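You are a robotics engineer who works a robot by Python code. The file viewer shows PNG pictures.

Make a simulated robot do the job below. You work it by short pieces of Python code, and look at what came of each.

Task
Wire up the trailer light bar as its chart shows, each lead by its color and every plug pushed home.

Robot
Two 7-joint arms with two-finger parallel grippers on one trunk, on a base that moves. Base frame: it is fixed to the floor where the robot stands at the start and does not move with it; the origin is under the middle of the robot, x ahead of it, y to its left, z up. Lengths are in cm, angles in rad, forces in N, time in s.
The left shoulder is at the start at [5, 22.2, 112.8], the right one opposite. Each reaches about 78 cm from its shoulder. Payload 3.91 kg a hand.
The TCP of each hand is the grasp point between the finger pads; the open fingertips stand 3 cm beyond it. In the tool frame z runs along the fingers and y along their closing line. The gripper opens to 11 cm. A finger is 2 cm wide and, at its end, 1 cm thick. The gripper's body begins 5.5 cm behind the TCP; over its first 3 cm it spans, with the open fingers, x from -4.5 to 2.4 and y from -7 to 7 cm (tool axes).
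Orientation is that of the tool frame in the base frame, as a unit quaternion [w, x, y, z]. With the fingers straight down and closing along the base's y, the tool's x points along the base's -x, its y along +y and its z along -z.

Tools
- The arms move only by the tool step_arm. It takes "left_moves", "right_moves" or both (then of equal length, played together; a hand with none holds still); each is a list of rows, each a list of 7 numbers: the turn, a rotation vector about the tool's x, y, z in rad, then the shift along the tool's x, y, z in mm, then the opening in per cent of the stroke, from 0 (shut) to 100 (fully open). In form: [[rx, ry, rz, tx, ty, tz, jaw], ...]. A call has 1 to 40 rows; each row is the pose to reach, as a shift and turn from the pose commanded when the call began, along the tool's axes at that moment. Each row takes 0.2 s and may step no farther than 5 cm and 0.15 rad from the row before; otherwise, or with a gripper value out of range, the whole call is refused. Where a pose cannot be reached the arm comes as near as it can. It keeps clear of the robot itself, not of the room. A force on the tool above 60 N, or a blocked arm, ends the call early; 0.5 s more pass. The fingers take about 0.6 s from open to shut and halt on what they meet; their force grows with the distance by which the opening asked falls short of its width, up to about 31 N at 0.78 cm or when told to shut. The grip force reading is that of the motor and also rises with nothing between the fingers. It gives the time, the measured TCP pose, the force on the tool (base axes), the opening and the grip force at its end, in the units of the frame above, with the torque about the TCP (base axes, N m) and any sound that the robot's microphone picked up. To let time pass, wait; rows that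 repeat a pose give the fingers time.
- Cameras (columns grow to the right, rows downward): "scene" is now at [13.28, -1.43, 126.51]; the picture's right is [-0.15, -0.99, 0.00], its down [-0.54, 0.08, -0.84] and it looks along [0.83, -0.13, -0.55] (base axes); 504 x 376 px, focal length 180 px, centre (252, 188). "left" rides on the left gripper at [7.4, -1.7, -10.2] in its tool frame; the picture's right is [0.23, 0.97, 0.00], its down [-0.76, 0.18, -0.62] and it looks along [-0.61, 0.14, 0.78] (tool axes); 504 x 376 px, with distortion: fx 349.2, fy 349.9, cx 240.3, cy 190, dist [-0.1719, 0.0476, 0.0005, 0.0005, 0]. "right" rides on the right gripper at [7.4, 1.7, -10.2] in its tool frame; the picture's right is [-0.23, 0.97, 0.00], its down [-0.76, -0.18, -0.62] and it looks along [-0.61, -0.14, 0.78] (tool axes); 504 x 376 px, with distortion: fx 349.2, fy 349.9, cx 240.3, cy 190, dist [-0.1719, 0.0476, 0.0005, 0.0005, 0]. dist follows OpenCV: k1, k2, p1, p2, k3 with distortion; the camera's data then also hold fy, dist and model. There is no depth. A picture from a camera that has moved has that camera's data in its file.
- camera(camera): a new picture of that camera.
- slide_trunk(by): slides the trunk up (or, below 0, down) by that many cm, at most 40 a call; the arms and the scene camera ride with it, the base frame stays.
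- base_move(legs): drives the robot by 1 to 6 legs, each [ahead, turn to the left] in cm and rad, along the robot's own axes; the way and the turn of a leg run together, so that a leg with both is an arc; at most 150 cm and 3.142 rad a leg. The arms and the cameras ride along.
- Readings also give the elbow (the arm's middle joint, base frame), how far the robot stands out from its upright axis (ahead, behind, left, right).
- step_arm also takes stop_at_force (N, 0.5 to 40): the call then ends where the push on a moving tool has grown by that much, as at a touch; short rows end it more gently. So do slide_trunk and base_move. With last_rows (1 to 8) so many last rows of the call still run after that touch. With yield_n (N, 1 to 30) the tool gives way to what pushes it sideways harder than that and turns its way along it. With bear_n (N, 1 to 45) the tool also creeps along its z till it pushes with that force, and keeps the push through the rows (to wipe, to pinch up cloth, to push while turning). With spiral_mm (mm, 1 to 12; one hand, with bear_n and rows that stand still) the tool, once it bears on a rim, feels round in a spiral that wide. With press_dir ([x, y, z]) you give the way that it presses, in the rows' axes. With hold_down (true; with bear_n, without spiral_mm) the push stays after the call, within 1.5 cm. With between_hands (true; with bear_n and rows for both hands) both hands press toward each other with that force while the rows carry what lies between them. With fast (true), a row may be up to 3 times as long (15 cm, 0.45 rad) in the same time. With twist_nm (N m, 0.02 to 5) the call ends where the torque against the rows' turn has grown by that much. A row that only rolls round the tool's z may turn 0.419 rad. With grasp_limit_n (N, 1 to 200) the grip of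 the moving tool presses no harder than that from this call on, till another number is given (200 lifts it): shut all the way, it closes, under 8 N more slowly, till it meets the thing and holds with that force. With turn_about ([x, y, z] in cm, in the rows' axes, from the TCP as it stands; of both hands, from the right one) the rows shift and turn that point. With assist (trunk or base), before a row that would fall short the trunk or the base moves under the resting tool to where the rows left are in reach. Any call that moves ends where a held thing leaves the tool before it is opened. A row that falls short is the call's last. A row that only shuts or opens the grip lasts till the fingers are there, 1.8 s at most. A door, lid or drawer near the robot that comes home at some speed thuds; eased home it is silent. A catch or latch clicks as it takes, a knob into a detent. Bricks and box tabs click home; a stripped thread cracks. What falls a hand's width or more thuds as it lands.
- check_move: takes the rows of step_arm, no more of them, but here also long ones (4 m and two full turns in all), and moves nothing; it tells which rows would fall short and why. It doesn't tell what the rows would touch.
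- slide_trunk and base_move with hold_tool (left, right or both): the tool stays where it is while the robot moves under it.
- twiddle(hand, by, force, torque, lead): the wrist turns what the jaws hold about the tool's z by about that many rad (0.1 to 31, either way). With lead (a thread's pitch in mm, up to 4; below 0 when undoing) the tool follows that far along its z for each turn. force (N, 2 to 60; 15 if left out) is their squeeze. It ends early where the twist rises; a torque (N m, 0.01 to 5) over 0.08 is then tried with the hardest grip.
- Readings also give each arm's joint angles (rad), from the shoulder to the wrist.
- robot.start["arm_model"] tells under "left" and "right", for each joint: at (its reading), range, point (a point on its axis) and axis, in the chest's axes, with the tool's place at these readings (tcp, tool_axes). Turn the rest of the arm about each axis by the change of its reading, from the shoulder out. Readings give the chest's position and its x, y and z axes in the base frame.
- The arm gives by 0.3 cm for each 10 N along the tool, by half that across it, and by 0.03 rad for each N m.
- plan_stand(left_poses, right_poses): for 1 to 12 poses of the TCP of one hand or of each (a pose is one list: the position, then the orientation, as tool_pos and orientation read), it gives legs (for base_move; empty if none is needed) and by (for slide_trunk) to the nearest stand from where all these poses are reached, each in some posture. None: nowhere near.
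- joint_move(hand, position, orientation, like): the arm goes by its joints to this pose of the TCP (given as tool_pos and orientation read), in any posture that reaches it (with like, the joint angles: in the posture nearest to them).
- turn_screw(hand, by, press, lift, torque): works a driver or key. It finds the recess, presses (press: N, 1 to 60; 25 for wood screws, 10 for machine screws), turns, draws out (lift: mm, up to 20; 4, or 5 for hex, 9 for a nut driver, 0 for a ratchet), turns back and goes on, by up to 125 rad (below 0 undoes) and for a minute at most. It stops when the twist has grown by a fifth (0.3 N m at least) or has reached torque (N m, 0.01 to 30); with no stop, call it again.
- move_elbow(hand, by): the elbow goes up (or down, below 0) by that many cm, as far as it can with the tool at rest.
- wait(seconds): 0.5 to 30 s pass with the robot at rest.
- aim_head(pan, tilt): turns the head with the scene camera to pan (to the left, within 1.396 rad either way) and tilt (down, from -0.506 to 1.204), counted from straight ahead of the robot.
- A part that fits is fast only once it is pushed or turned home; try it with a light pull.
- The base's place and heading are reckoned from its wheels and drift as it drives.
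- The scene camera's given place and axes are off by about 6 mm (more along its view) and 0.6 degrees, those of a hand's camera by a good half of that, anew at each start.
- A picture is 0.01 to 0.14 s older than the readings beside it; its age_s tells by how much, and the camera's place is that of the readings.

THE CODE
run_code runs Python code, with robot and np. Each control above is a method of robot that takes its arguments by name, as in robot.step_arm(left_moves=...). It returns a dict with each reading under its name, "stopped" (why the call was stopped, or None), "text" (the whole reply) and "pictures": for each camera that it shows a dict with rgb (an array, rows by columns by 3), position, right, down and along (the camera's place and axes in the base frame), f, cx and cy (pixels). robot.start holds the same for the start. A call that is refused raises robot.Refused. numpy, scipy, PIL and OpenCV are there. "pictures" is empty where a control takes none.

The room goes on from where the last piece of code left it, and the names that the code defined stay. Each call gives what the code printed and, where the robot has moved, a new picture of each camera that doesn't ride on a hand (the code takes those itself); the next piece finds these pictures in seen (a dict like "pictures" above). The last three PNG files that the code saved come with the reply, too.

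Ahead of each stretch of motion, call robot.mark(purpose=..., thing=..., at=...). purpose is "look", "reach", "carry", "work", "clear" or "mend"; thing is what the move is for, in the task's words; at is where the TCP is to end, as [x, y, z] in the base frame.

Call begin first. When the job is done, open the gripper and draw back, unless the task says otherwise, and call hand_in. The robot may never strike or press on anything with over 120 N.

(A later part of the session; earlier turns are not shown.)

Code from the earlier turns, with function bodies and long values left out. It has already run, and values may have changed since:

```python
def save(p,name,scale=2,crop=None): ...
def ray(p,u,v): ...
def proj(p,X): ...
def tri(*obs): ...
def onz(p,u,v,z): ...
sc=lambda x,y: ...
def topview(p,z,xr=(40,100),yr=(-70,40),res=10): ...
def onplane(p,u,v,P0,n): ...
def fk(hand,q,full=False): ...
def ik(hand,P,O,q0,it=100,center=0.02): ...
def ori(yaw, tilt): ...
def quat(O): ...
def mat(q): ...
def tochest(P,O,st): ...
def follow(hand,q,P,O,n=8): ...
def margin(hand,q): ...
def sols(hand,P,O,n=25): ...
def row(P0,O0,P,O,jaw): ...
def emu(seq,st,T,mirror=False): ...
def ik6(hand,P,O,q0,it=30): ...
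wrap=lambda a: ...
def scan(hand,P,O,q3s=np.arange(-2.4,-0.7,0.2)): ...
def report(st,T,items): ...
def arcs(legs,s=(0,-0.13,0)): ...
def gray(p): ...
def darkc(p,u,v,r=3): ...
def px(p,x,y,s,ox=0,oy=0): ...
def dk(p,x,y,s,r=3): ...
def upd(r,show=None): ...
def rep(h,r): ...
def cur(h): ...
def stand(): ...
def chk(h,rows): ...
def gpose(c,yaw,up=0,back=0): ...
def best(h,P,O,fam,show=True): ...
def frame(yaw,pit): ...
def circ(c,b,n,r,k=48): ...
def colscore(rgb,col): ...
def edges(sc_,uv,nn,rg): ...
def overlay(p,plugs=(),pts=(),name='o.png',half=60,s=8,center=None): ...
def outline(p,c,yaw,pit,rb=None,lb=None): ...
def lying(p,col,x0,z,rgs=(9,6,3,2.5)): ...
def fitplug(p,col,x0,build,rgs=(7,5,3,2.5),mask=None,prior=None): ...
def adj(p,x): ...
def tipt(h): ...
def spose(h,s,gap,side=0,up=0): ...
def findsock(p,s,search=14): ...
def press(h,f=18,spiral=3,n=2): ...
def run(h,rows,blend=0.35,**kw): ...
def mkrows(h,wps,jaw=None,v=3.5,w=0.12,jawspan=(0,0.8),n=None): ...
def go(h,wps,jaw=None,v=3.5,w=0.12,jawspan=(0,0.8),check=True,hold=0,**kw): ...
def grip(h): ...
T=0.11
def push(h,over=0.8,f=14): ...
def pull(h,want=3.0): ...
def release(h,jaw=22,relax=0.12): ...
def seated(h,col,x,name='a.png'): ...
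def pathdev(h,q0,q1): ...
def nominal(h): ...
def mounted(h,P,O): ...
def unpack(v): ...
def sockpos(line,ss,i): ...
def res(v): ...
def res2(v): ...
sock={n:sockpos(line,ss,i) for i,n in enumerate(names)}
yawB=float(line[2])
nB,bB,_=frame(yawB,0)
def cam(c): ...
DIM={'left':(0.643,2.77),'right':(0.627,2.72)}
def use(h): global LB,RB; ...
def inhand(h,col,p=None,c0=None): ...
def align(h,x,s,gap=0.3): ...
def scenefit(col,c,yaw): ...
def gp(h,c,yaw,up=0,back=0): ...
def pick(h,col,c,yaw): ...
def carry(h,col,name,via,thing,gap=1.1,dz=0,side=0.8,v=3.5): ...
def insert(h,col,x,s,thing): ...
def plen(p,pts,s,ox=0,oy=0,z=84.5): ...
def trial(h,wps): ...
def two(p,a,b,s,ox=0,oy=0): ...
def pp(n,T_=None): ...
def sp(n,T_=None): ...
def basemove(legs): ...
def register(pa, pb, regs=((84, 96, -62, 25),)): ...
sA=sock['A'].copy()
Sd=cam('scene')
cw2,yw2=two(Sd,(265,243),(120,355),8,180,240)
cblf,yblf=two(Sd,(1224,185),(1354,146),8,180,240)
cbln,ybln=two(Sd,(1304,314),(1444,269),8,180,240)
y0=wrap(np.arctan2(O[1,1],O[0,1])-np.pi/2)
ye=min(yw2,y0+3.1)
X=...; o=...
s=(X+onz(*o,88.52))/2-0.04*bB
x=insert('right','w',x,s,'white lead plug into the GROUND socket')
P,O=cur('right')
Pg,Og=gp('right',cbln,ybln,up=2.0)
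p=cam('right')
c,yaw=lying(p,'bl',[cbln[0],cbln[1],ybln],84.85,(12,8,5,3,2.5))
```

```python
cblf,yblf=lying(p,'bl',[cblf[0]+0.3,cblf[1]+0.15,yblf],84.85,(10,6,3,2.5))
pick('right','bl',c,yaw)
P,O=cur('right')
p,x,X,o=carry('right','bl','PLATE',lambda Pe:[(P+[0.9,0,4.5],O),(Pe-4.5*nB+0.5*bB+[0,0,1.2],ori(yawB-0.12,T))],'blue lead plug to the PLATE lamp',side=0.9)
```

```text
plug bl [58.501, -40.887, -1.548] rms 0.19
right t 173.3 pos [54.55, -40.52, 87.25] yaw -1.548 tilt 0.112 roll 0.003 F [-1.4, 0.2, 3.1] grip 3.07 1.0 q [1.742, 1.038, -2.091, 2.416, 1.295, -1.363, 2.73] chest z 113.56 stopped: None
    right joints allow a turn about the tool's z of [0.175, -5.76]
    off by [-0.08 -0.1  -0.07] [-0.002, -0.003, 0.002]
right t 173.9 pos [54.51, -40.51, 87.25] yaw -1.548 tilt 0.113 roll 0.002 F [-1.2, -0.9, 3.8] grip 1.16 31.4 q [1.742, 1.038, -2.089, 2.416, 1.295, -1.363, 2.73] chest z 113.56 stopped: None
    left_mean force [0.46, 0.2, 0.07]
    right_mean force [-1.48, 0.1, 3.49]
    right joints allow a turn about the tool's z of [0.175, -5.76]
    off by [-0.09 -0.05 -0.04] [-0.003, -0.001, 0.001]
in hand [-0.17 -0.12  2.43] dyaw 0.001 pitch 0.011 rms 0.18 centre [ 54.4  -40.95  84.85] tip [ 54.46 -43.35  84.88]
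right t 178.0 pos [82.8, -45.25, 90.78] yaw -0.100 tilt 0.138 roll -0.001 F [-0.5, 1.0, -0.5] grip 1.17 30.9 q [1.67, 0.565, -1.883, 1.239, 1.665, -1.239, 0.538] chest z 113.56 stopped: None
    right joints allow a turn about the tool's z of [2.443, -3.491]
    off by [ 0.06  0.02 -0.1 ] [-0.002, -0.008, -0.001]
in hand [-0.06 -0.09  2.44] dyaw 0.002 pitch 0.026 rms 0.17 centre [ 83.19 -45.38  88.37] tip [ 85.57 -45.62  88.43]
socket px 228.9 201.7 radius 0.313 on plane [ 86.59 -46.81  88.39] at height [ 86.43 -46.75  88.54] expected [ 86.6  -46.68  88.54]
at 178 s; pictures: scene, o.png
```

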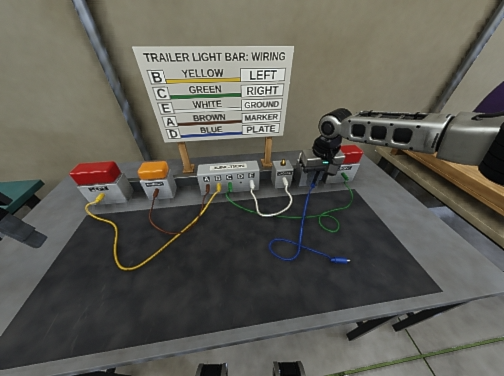

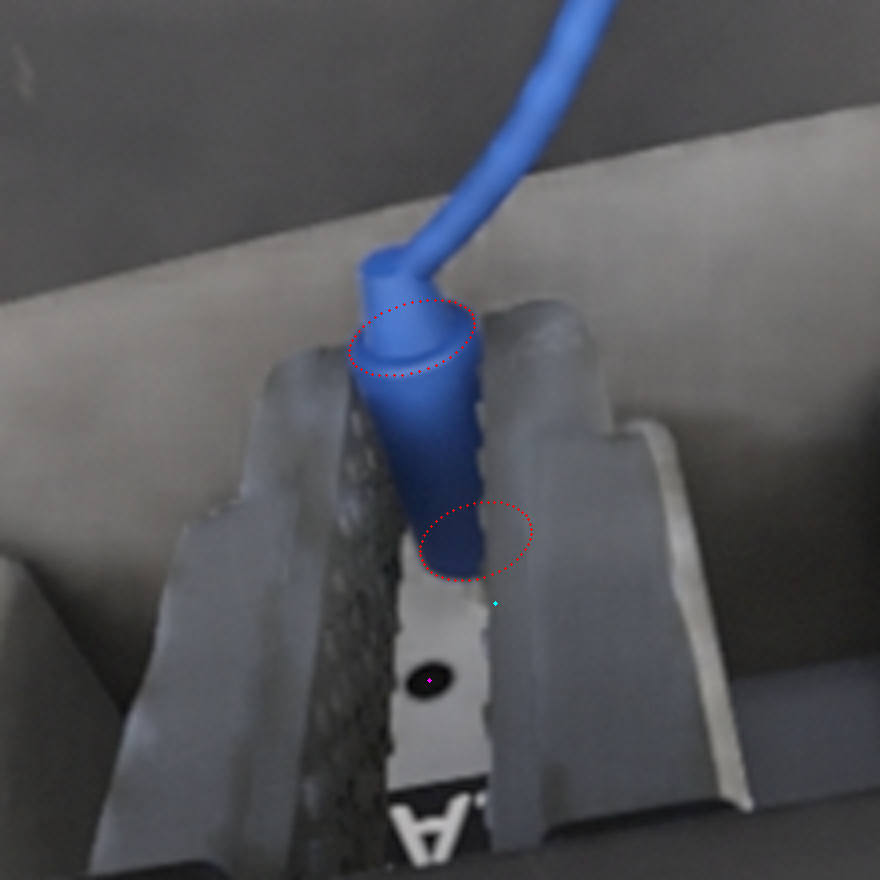

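```python
s=(X+onz(*o,88.52))/2+0.06*bB
x=insert('right','bl',x,s,'blue lead plug into the PLATE lamp socket')
P,O=cur('right')
robot.mark(purpose='clear',thing='blue lead plug in the PLATE lamp',at=[float(a) for a in P-1.2*nB+[0,0,3]])
release('right',22); seated('right','bl',x)
Sd=cam('scene'); cs,ys=lying(Sd,'bl',[cblf[0],cblf[1],yblf],84.85,(3,2,2))
if np.linalg.norm(cs-cblf)>0.7 or abs(ys-yblf)>0.15: cblf,yblf=cs,ys
Pg,Og=gp('right',cblf,yblf,up=2.2)
robot.mark(purpose='reach',thing='second blue lead plug',at=[float(a) for a in gp('right',cblf,yblf)[0]])
go('right',[(P-1.2*nB+[0,0,3],ori(yawB,T+0.03)),(P-6*nB+0.5*bB+[0,0,4.5],ori(yawB-0.2,T)),(Pg+[2,0,2.5],ori(yblf+0.05,T)),(Pg,Og)],jaw=29,v=4,jawspan=(0.2,0.8))
p=cam('right'); c,yaw=lying(p,'bl',[cblf[0],cblf[1],yblf],84.85,(14,10,8,5,3,2.5))
overlay(p,[(c,yaw,0)],half=110,s=4,name='w.png')
```

```text
right t 178.9 pos [83.4, -46.25, 90.72] yaw -0.100 tilt 0.134 roll -0.001 F [-0.4, 0.2, 0.3] grip 1.16 30.9 q [1.66, 0.559, -1.873, 1.18, 1.674, -1.244, 0.489] chest z 113.56 stopped: None
    right joints allow a turn about the tool's z of [2.443, -3.491]
    off by [-0.06  0.08 -0.09] [-0.001, 0.001, -0.001]
right t 181.5 pos [84.75, -46.6, 91.04] yaw -0.098 tilt 0.122 roll -0.002 F [-3.9, 1.2, 1.4] grip 1.16 30.6 q [1.641, 0.503, -1.852, 1.065, 1.691, -1.274, 0.428] chest z 113.56 stopped: stopped in row 9 (right hand): the force on the tool changed by as much as was asked; the commanded pose now lies on the row's line, as far along as the tool got
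    right joints allow a turn about the tool's z of [2.618, -3.316]
    heard snap
    stopped in row 9 (right hand) the force on the tool changed by as much as was asked; the commanded pose now lies on the row's line, as far along as the tool got
from home: in 0.02 side -0.14 up 0.23 force -3.999741614479894 heard snap
in hand [0.02 0.09 2.46] dyaw 0.005 pitch 0.003 rms 0.20 centre [ 85.03 -46.54  88.6 ] tip [ 87.42 -46.77  88.6 ]
right t 182.3 pos [84.71, -46.61, 91.02] yaw -0.098 tilt 0.134 roll 0.005 F [2.8, 0.8, -0.1] grip 1.16 30.7 q [1.641, 0.517, -1.85, 1.087, 1.686, -1.26, 0.438] chest z 113.56 stopped: None
    left_mean force [-0.05, 0.25, -0.27]
    right_mean force [2.73, -0.09, -0.83]
    right joints allow a turn about the tool's z of [2.618, -3.316]
    off by [ 0.28 -0.06 -0.05] [0.005, -0.012, 0.0]
moved -0.04 pull force 2.7
right t 183.0 pos [84.64, -46.44, 90.86] yaw -0.098 tilt 0.136 roll 0.005 F [-0.3, -0.7, 0.5] grip 2.47 0.2 q [1.642, 0.518, -1.852, 1.093, 1.684, -1.258, 0.44] chest z 113.56 stopped: None
    right joints allow a turn about the tool's z of [2.618, -3.316]
    off by [ 0.09  0.12 -0.21] [0.005, -0.014, 0.0]
seated [85.229, -46.632, 88.306, -0.097, 0.048] rms 0.19 front [ 86.62 -46.77  88.37] gap -0.03
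plug bl [58.377, -40.959, -1.879] rms 0.19
right t 187.2 pos [58.56, -40.38, 89.4] yaw -1.879 tilt 0.110 roll 0.004 F [0.8, 0.6, -0.7] grip 3.09 0.1 q [1.798, 0.951, -2.03, 2.265, 1.47, -1.382, 2.958] chest z 113.55 stopped: None
    right joints allow a turn about the tool's z of [0.0, -5.934]
    off by [ 0.01  0.03 -0.12] [-0.001, -0.004, 0.0]
plug bl [58.528, -40.829, -1.883] rms 0.16
at 187 s; pictures: scene, o.png, a.png, w.png
```

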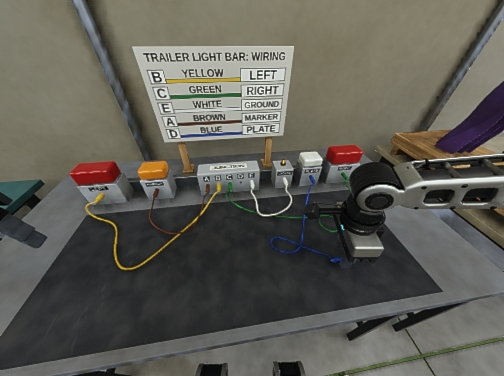

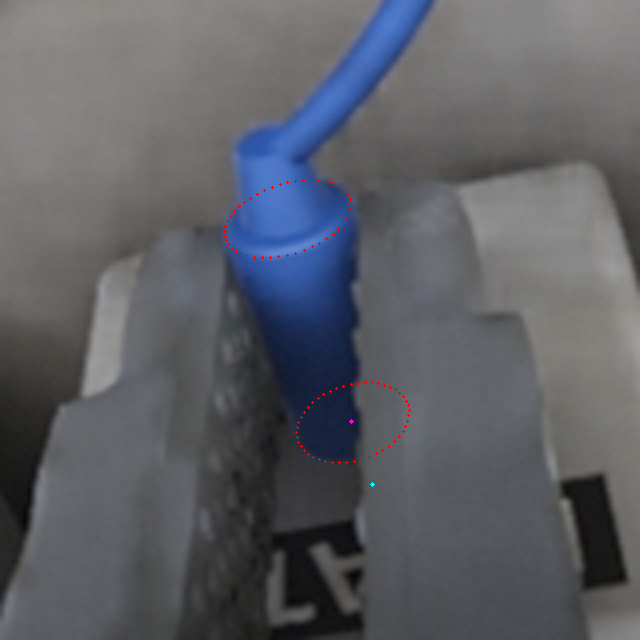

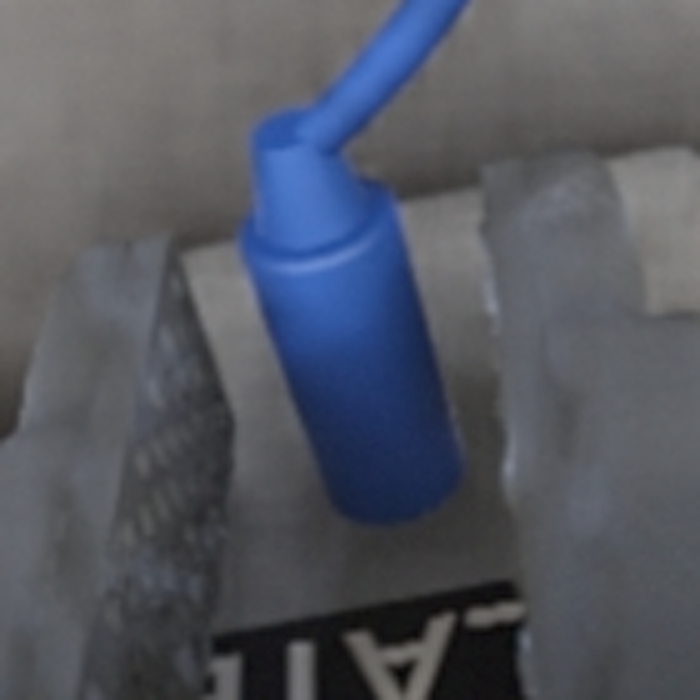

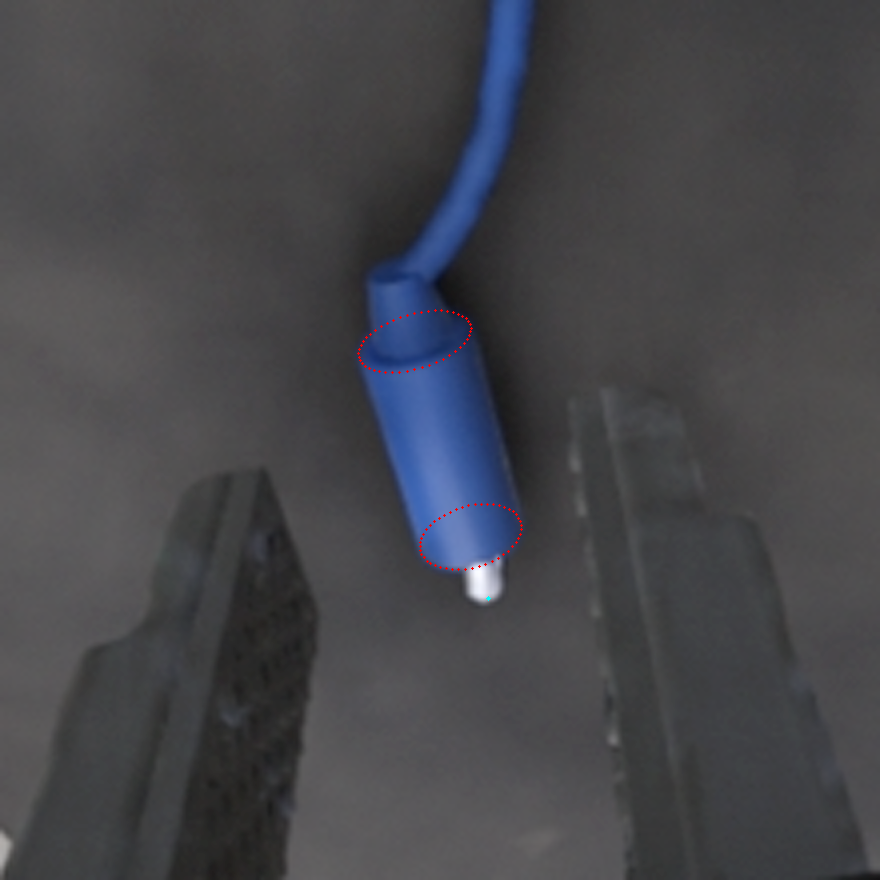

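```python
pick('right','bl',c-0.08*frame(yaw,0)[0],yaw+0.02)
P,O=cur('right')
p,x,X,o=carry('right','bl','D',lambda Pe:[(P+[0.9,0.8,4.5],ori(yaw+0.1,T)),(Pe-4.5*nB-0.3*bB+[0,0,1.8],ori(yawB-0.08,T))],'blue lead plug to junction socket D',side=0.7)
Ph,Oh=spose('right',sock['D'],-2.0); trial('right',[(Ph,Oh)])
```

```text
right t 188.5 pos [58.8, -40.18, 87.26] yaw -1.869 tilt 0.108 roll 0.005 F [0.2, -0.1, 0.2] grip 3.09 0.0 q [1.761, 0.923, -2.075, 2.241, 1.415, -1.33, 2.965] chest z 113.58 stopped: None
    right joints allow a turn about the tool's z of [0.0, -5.934]
    off by [ 0.08  0.03 -0.06] [0.0, -0.005, -0.006]
right t 189.1 pos [58.81, -40.19, 87.25] yaw -1.869 tilt 0.108 roll 0.005 F [0.3, 0.5, -0.6] grip 1.18 30.9 q [1.761, 0.923, -2.075, 2.241, 1.415, -1.33, 2.965] chest z 113.58 stopped: None
    left_mean force [0.07, 0.09, -0.27]
    right_mean force [-0.11, -0.23, 0.13]
    right joints allow a turn about the tool's z of [0.0, -5.934]
    off by [ 0.06  0.01 -0.05] [0.0, -0.003, -0.004]
in hand [-0.57  0.04  2.45] dyaw 0.003 pitch 0.049 rms 0.32 centre [ 58.61 -41.    84.88] tip [ 57.92 -43.29  85.  ]
right t 193.4 pos [84.73, -21.18, 90.93] yaw -0.094 tilt 0.132 roll 0.000 F [-0.1, -0.2, 1.0] grip 1.18 31.0 q [1.606, 0.009, -1.782, 1.03, 1.607, -1.325, 0.901] chest z 113.55 stopped: None
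    right joints allow a turn about the tool's z of [2.094, -3.84]
    off by [0.   0.1  0.09] [0.0, -0.002, 0.005]
in hand [-0.42 -0.13  2.64] dyaw -0.000 pitch 0.026 rms 0.50 centre [ 85.48 -21.38  88.37] tip [ 87.87 -21.61  88.43]
socket px 236.8 206.4 radius 0.311 on plane [ 89.01 -22.49  88.35] at height [ 88.81 -22.43  88.54] expected [ 89.02 -22.37  88.54]
every row is in reach
at 193 s; pictures: scene, o.png
```

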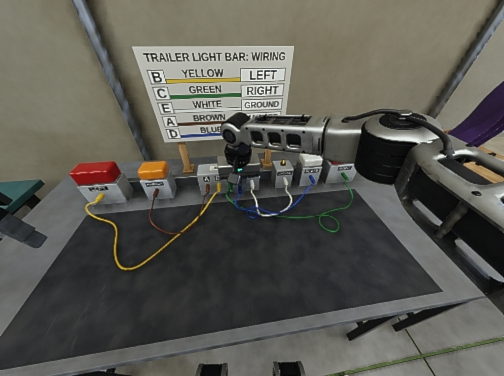

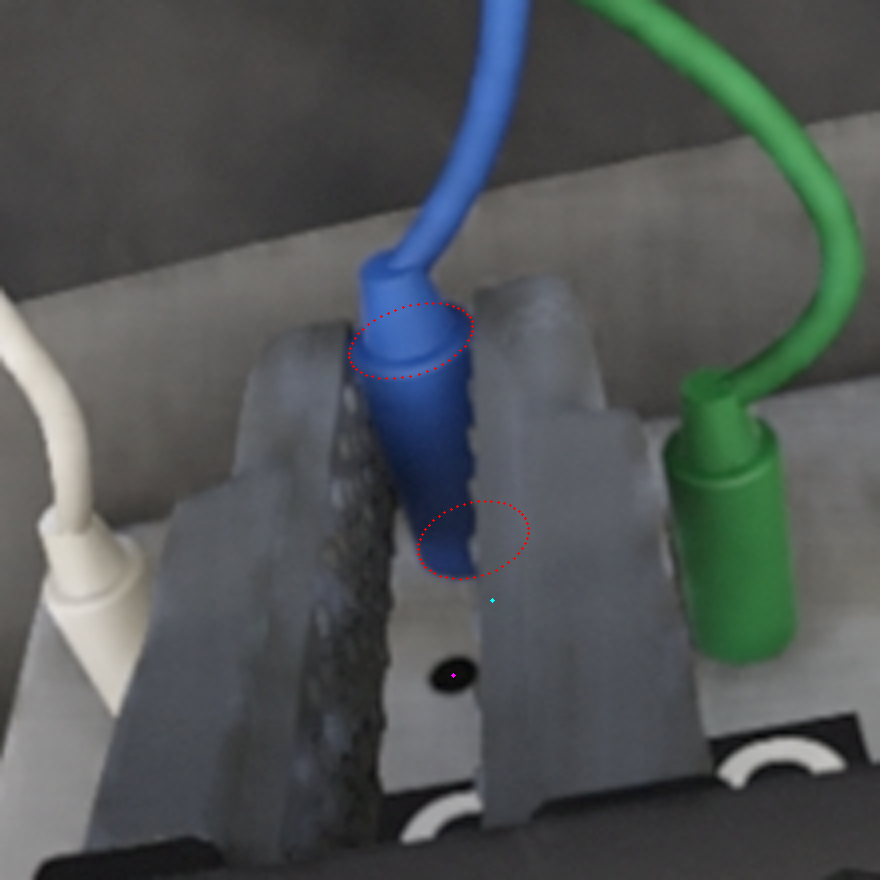

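```python
s=X+np.array([0,0,0.03])
x=insert('right','bl',x,s,'blue lead plug into junction socket D')
P,O=cur('right'); park=np.array([64,-50,104.])
robot.mark(purpose='clear',thing='blue lead plug in junction socket D',at=[float(a) for a in park])
release('right',19); seated('right','bl',x)
pj=cam('right'); save(pj['rgb'][::-1,::-1].copy(),'r.png',2.5)
```

```text
right t 194.5 pos [85.8, -22.18, 90.86] yaw -0.102 tilt 0.138 roll 0.001 F [0.8, 0.8, 1.0] grip 1.18 30.7 q [1.613, 0.003, -1.803, 0.981, 1.632, -1.311, 0.864] chest z 113.51 stopped: None
    right joints allow a turn about the tool's z of [2.094, -3.84]
    off by [ 0.24 -0.16 -0.01] [0.001, -0.003, -0.003]
right t 196.5 pos [86.7, -22.11, 90.95] yaw -0.107 tilt 0.131 roll -0.003 F [2.7, -1.0, 1.7] grip 1.18 30.7 q [1.597, -0.042, -1.791, 0.878, 1.637, -1.332, 0.806] chest z 113.52 stopped: stopped in row 8 (right hand): the force on the tool changed by as much as was asked; the commanded pose now lies on the row's line, as far along as the tool got
    right joints allow a turn about the tool's z of [2.094, -3.665]
    heard snap
    stopped in row 8 (right hand) the force on the tool changed by as much as was asked; the commanded pose now lies on the row's line, as far along as the tool got
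from home: in -0.16 side 0.02 up 0.08 force 2.785826710965078 heard snap
in hand [-0.39 -0.03  2.47] dyaw -0.003 pitch 0.015 rms 0.23 centre [ 87.4  -22.22  88.55] tip [ 89.79 -22.48  88.59]
right t 197.4 pos [86.69, -22.11, 90.93] yaw -0.107 tilt 0.134 roll -0.003 F [4.9, -0.2, -0.1] grip 1.18 30.6 q [1.599, -0.038, -1.791, 0.888, 1.632, -1.326, 0.815] chest z 113.52 stopped: None
    left_mean force [0.27, -0.38, 0.0]
    right_mean force [4.78, -0.5, -0.19]
    right joints allow a turn about the tool's z of [2.094, -3.665]
    off by [ 0.02  0.01 -0.06] [-0.0, -0.004, 0.0]
moved -0.01 pull force 4.8
right t 198.1 pos [86.75, -22.23, 90.75] yaw -0.107 tilt 0.134 roll -0.003 F [-0.1, -0.1, -0.2] grip 2.05 0.1 q [1.599, -0.037, -1.791, 0.894, 1.63, -1.326, 0.819] chest z 113.52 stopped: None
    right joints allow a turn about the tool's z of [2.094, -3.665]
    off by [-0.04 -0.1  -0.24] [-0.0, -0.004, 0.0]
seated [87.611, -22.349, 88.293, -0.105, 0.075] rms 0.19 front [ 89.  -22.5  88.4] gap 0.01
at 198 s; pictures: scene, o.png, a.png, r.png
```

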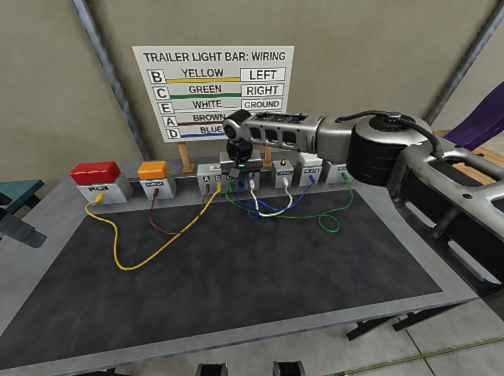

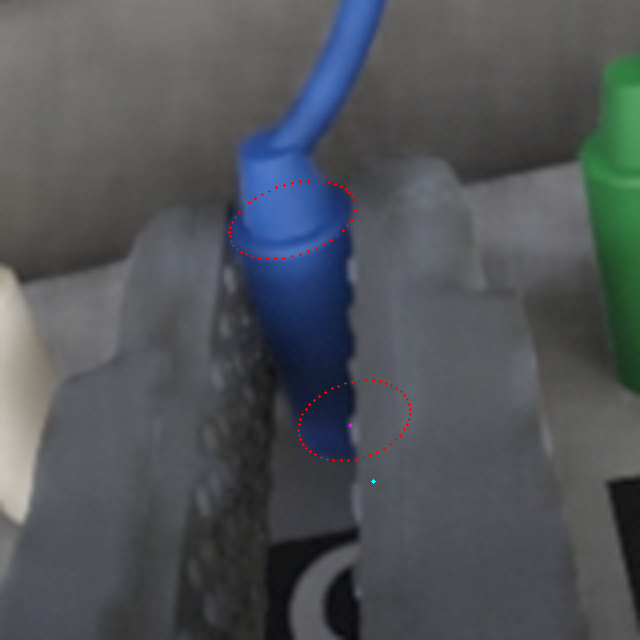

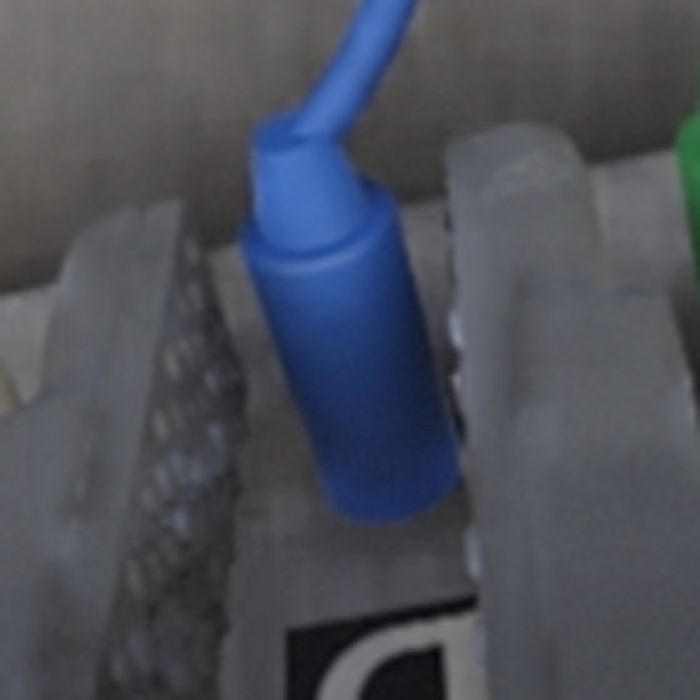

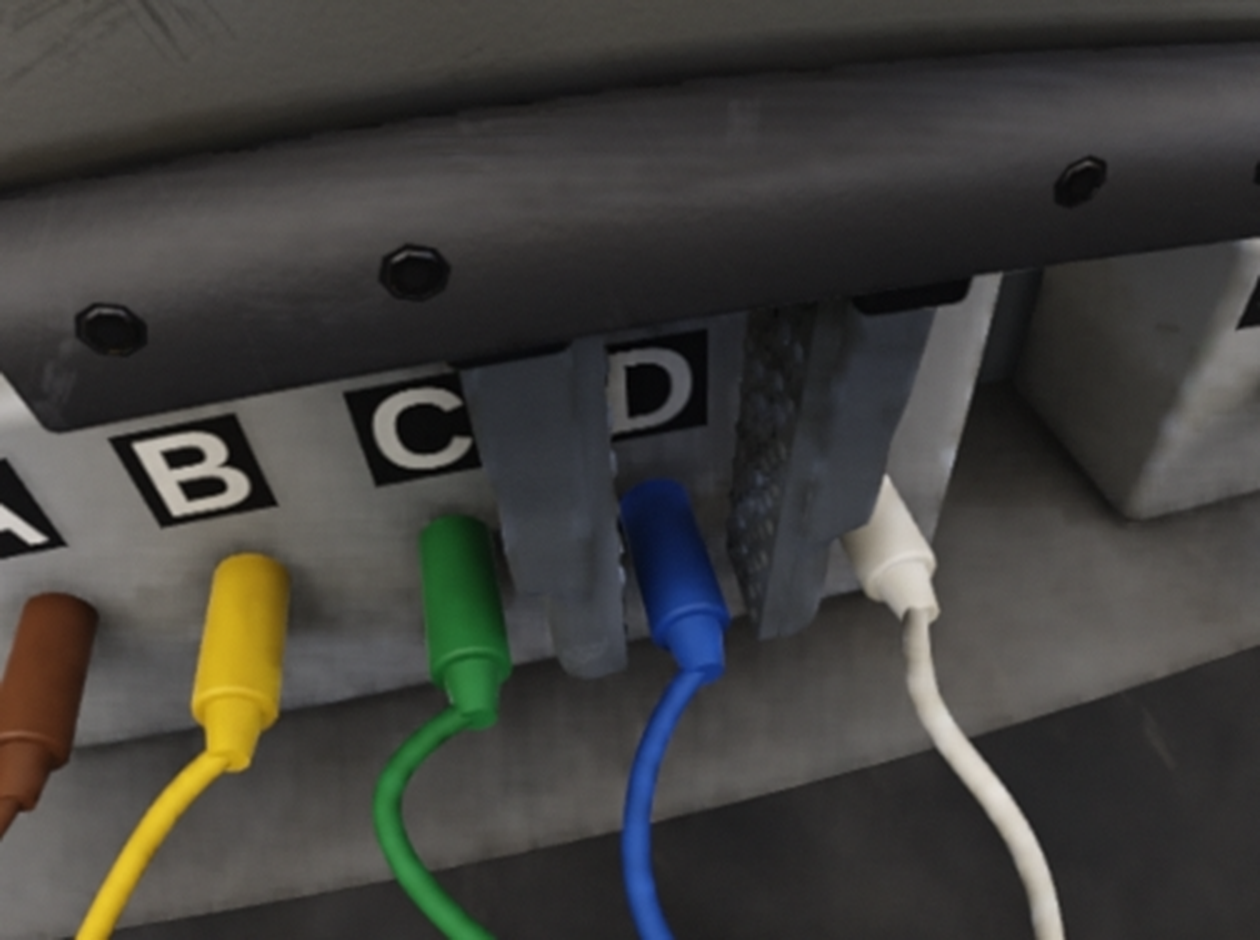

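```python
pl_=[]
for n,col in (('A','br'),('B','y'),('C','g'),('D','bl')):
    c0=sock[n]-1.4*nB
    xx,e=fitplug(pj,col,[c0[0],c0[1],yawB],lambda x:(np.array([x[0],x[1],88.45]),x[2],0),(7,5,3,2.5))
    cc=np.array([xx[0],xx[1],88.45]); print(n,'centre behind face %.2f'%(-(cc-sA)@nB),'yaw %.3f rms %.2f'%(xx[2],e))
```

```text
A centre behind face 1.48 yaw -0.093 rms 0.30
B centre behind face 1.42 yaw -0.126 rms 0.17
C centre behind face 1.47 yaw -0.088 rms 0.24
D centre behind face 1.52 yaw -0.116 rms 0.29
at 198 s; pictures: none, as the robot has not moved
```

```python
P,O=cur('right')
go('right',[(P-0.8*nB+[0,0,3],ori(yawB,T+0.03)),(P-6*nB-4*bB+[0,0,8],ori(yawB,T+0.05)),(park,ori(yawB,0.2))],jaw=100,v=4.2,jawspan=(0.25,0.9))
Sf=cam('scene'); save(Sf,'s.png',5,(60,35,380,280))
save(cam('right')['rgb'][::-1,::-1].copy(),'r.png',2.2); save(cam('left')['rgb'][::-1,::-1].copy(),'l.png',2.2)
```

```text
right t 201.2 pos [63.99, -50.05, 103.78] yaw -0.094 tilt 0.202 roll 0.002 F [0.7, 0.4, -0.3] grip 10.95 0.2 q [1.972, 1.244, -1.712, 2.058, 1.667, -1.566, 0.684] chest z 113.53 stopped: None
    right joints allow a turn about the tool's z of [2.269, -3.665]
    off by [-0.01 -0.05 -0.22] [0.001, -0.003, 0.005]
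at 201 s; pictures: scene, s.png, r.png, l.png
```

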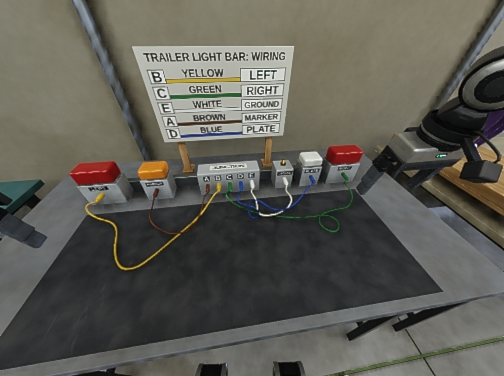

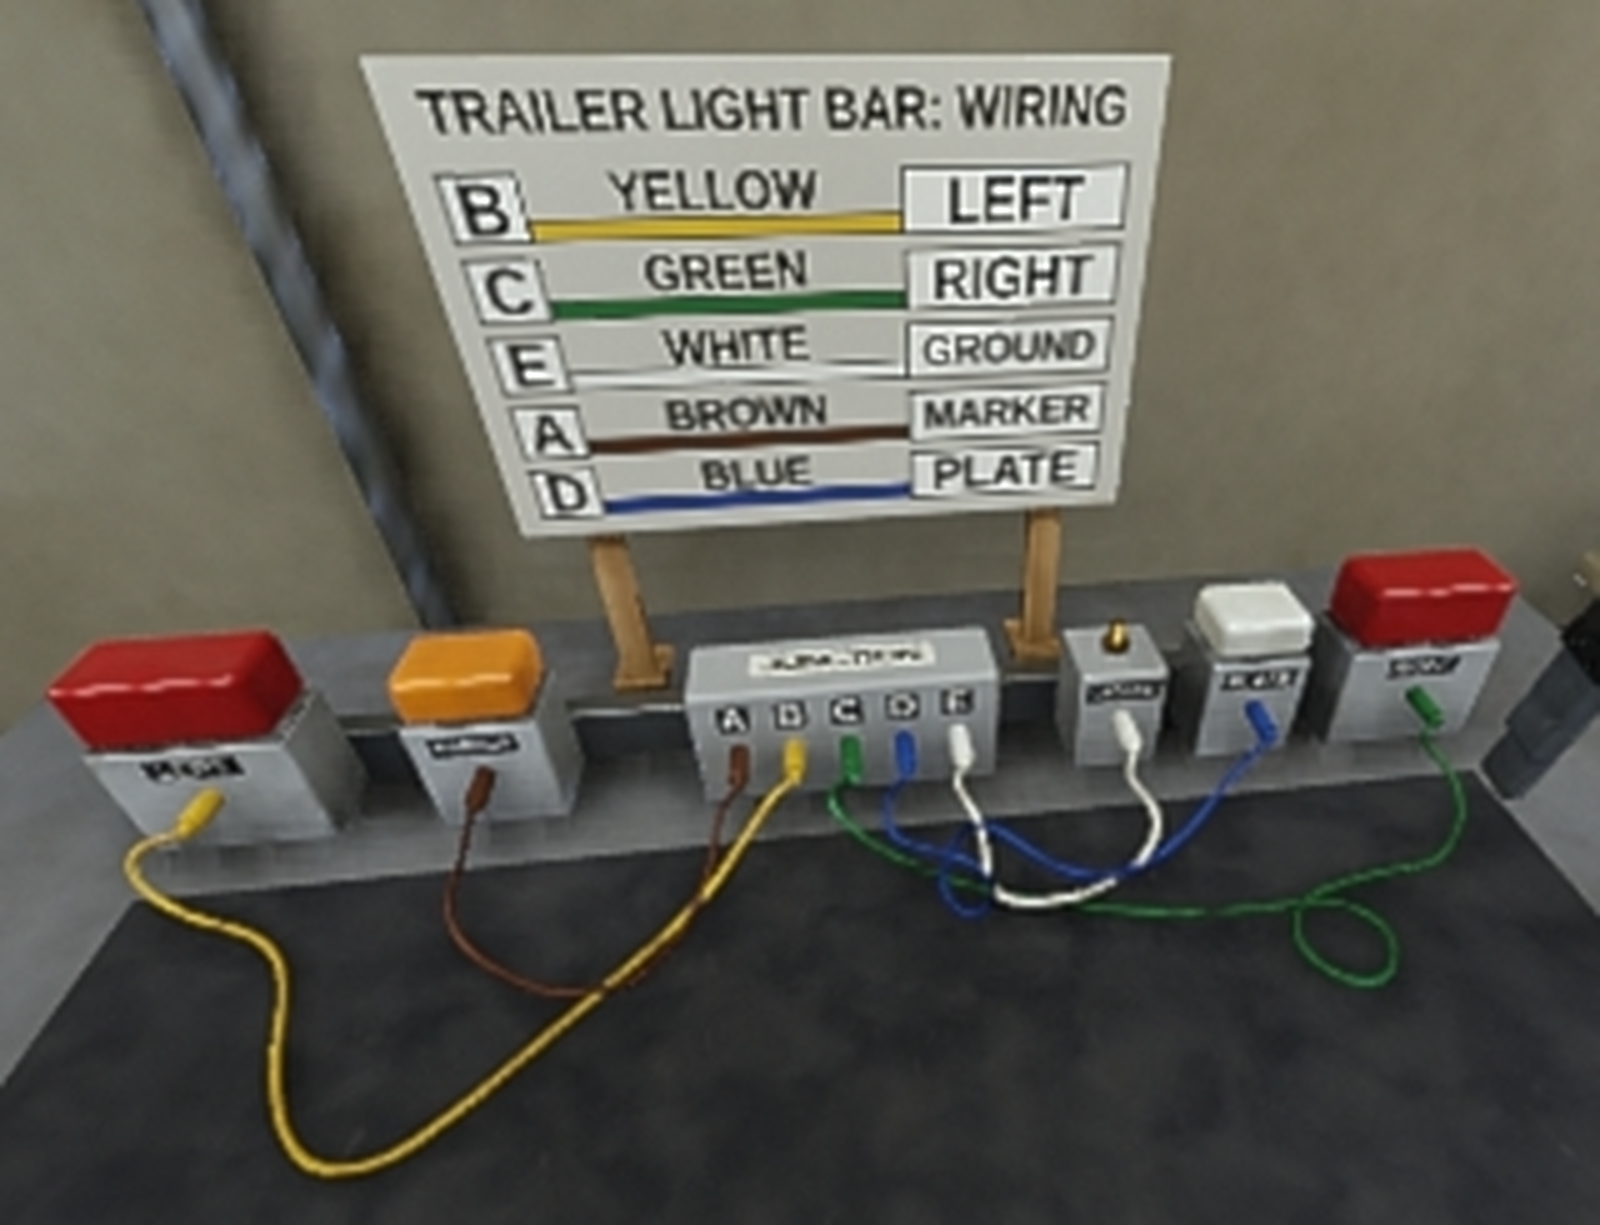

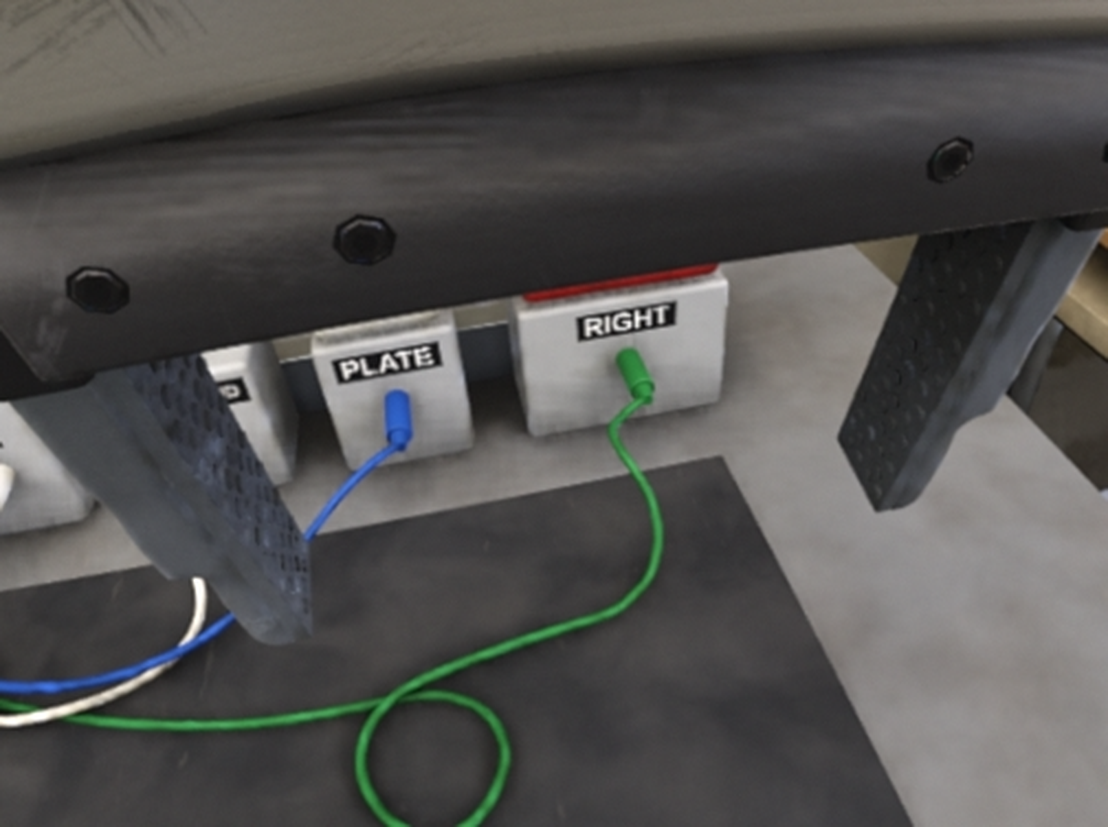

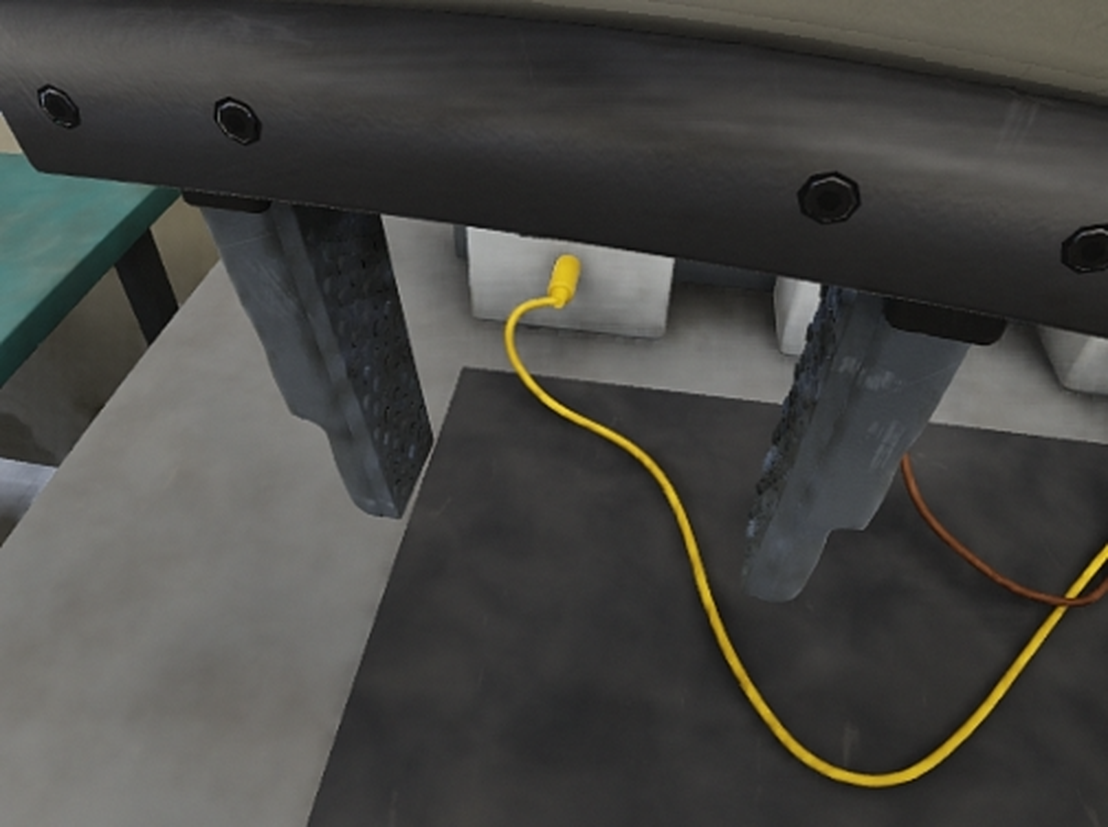

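Request:
hand_in()

```text
Handed in.
```

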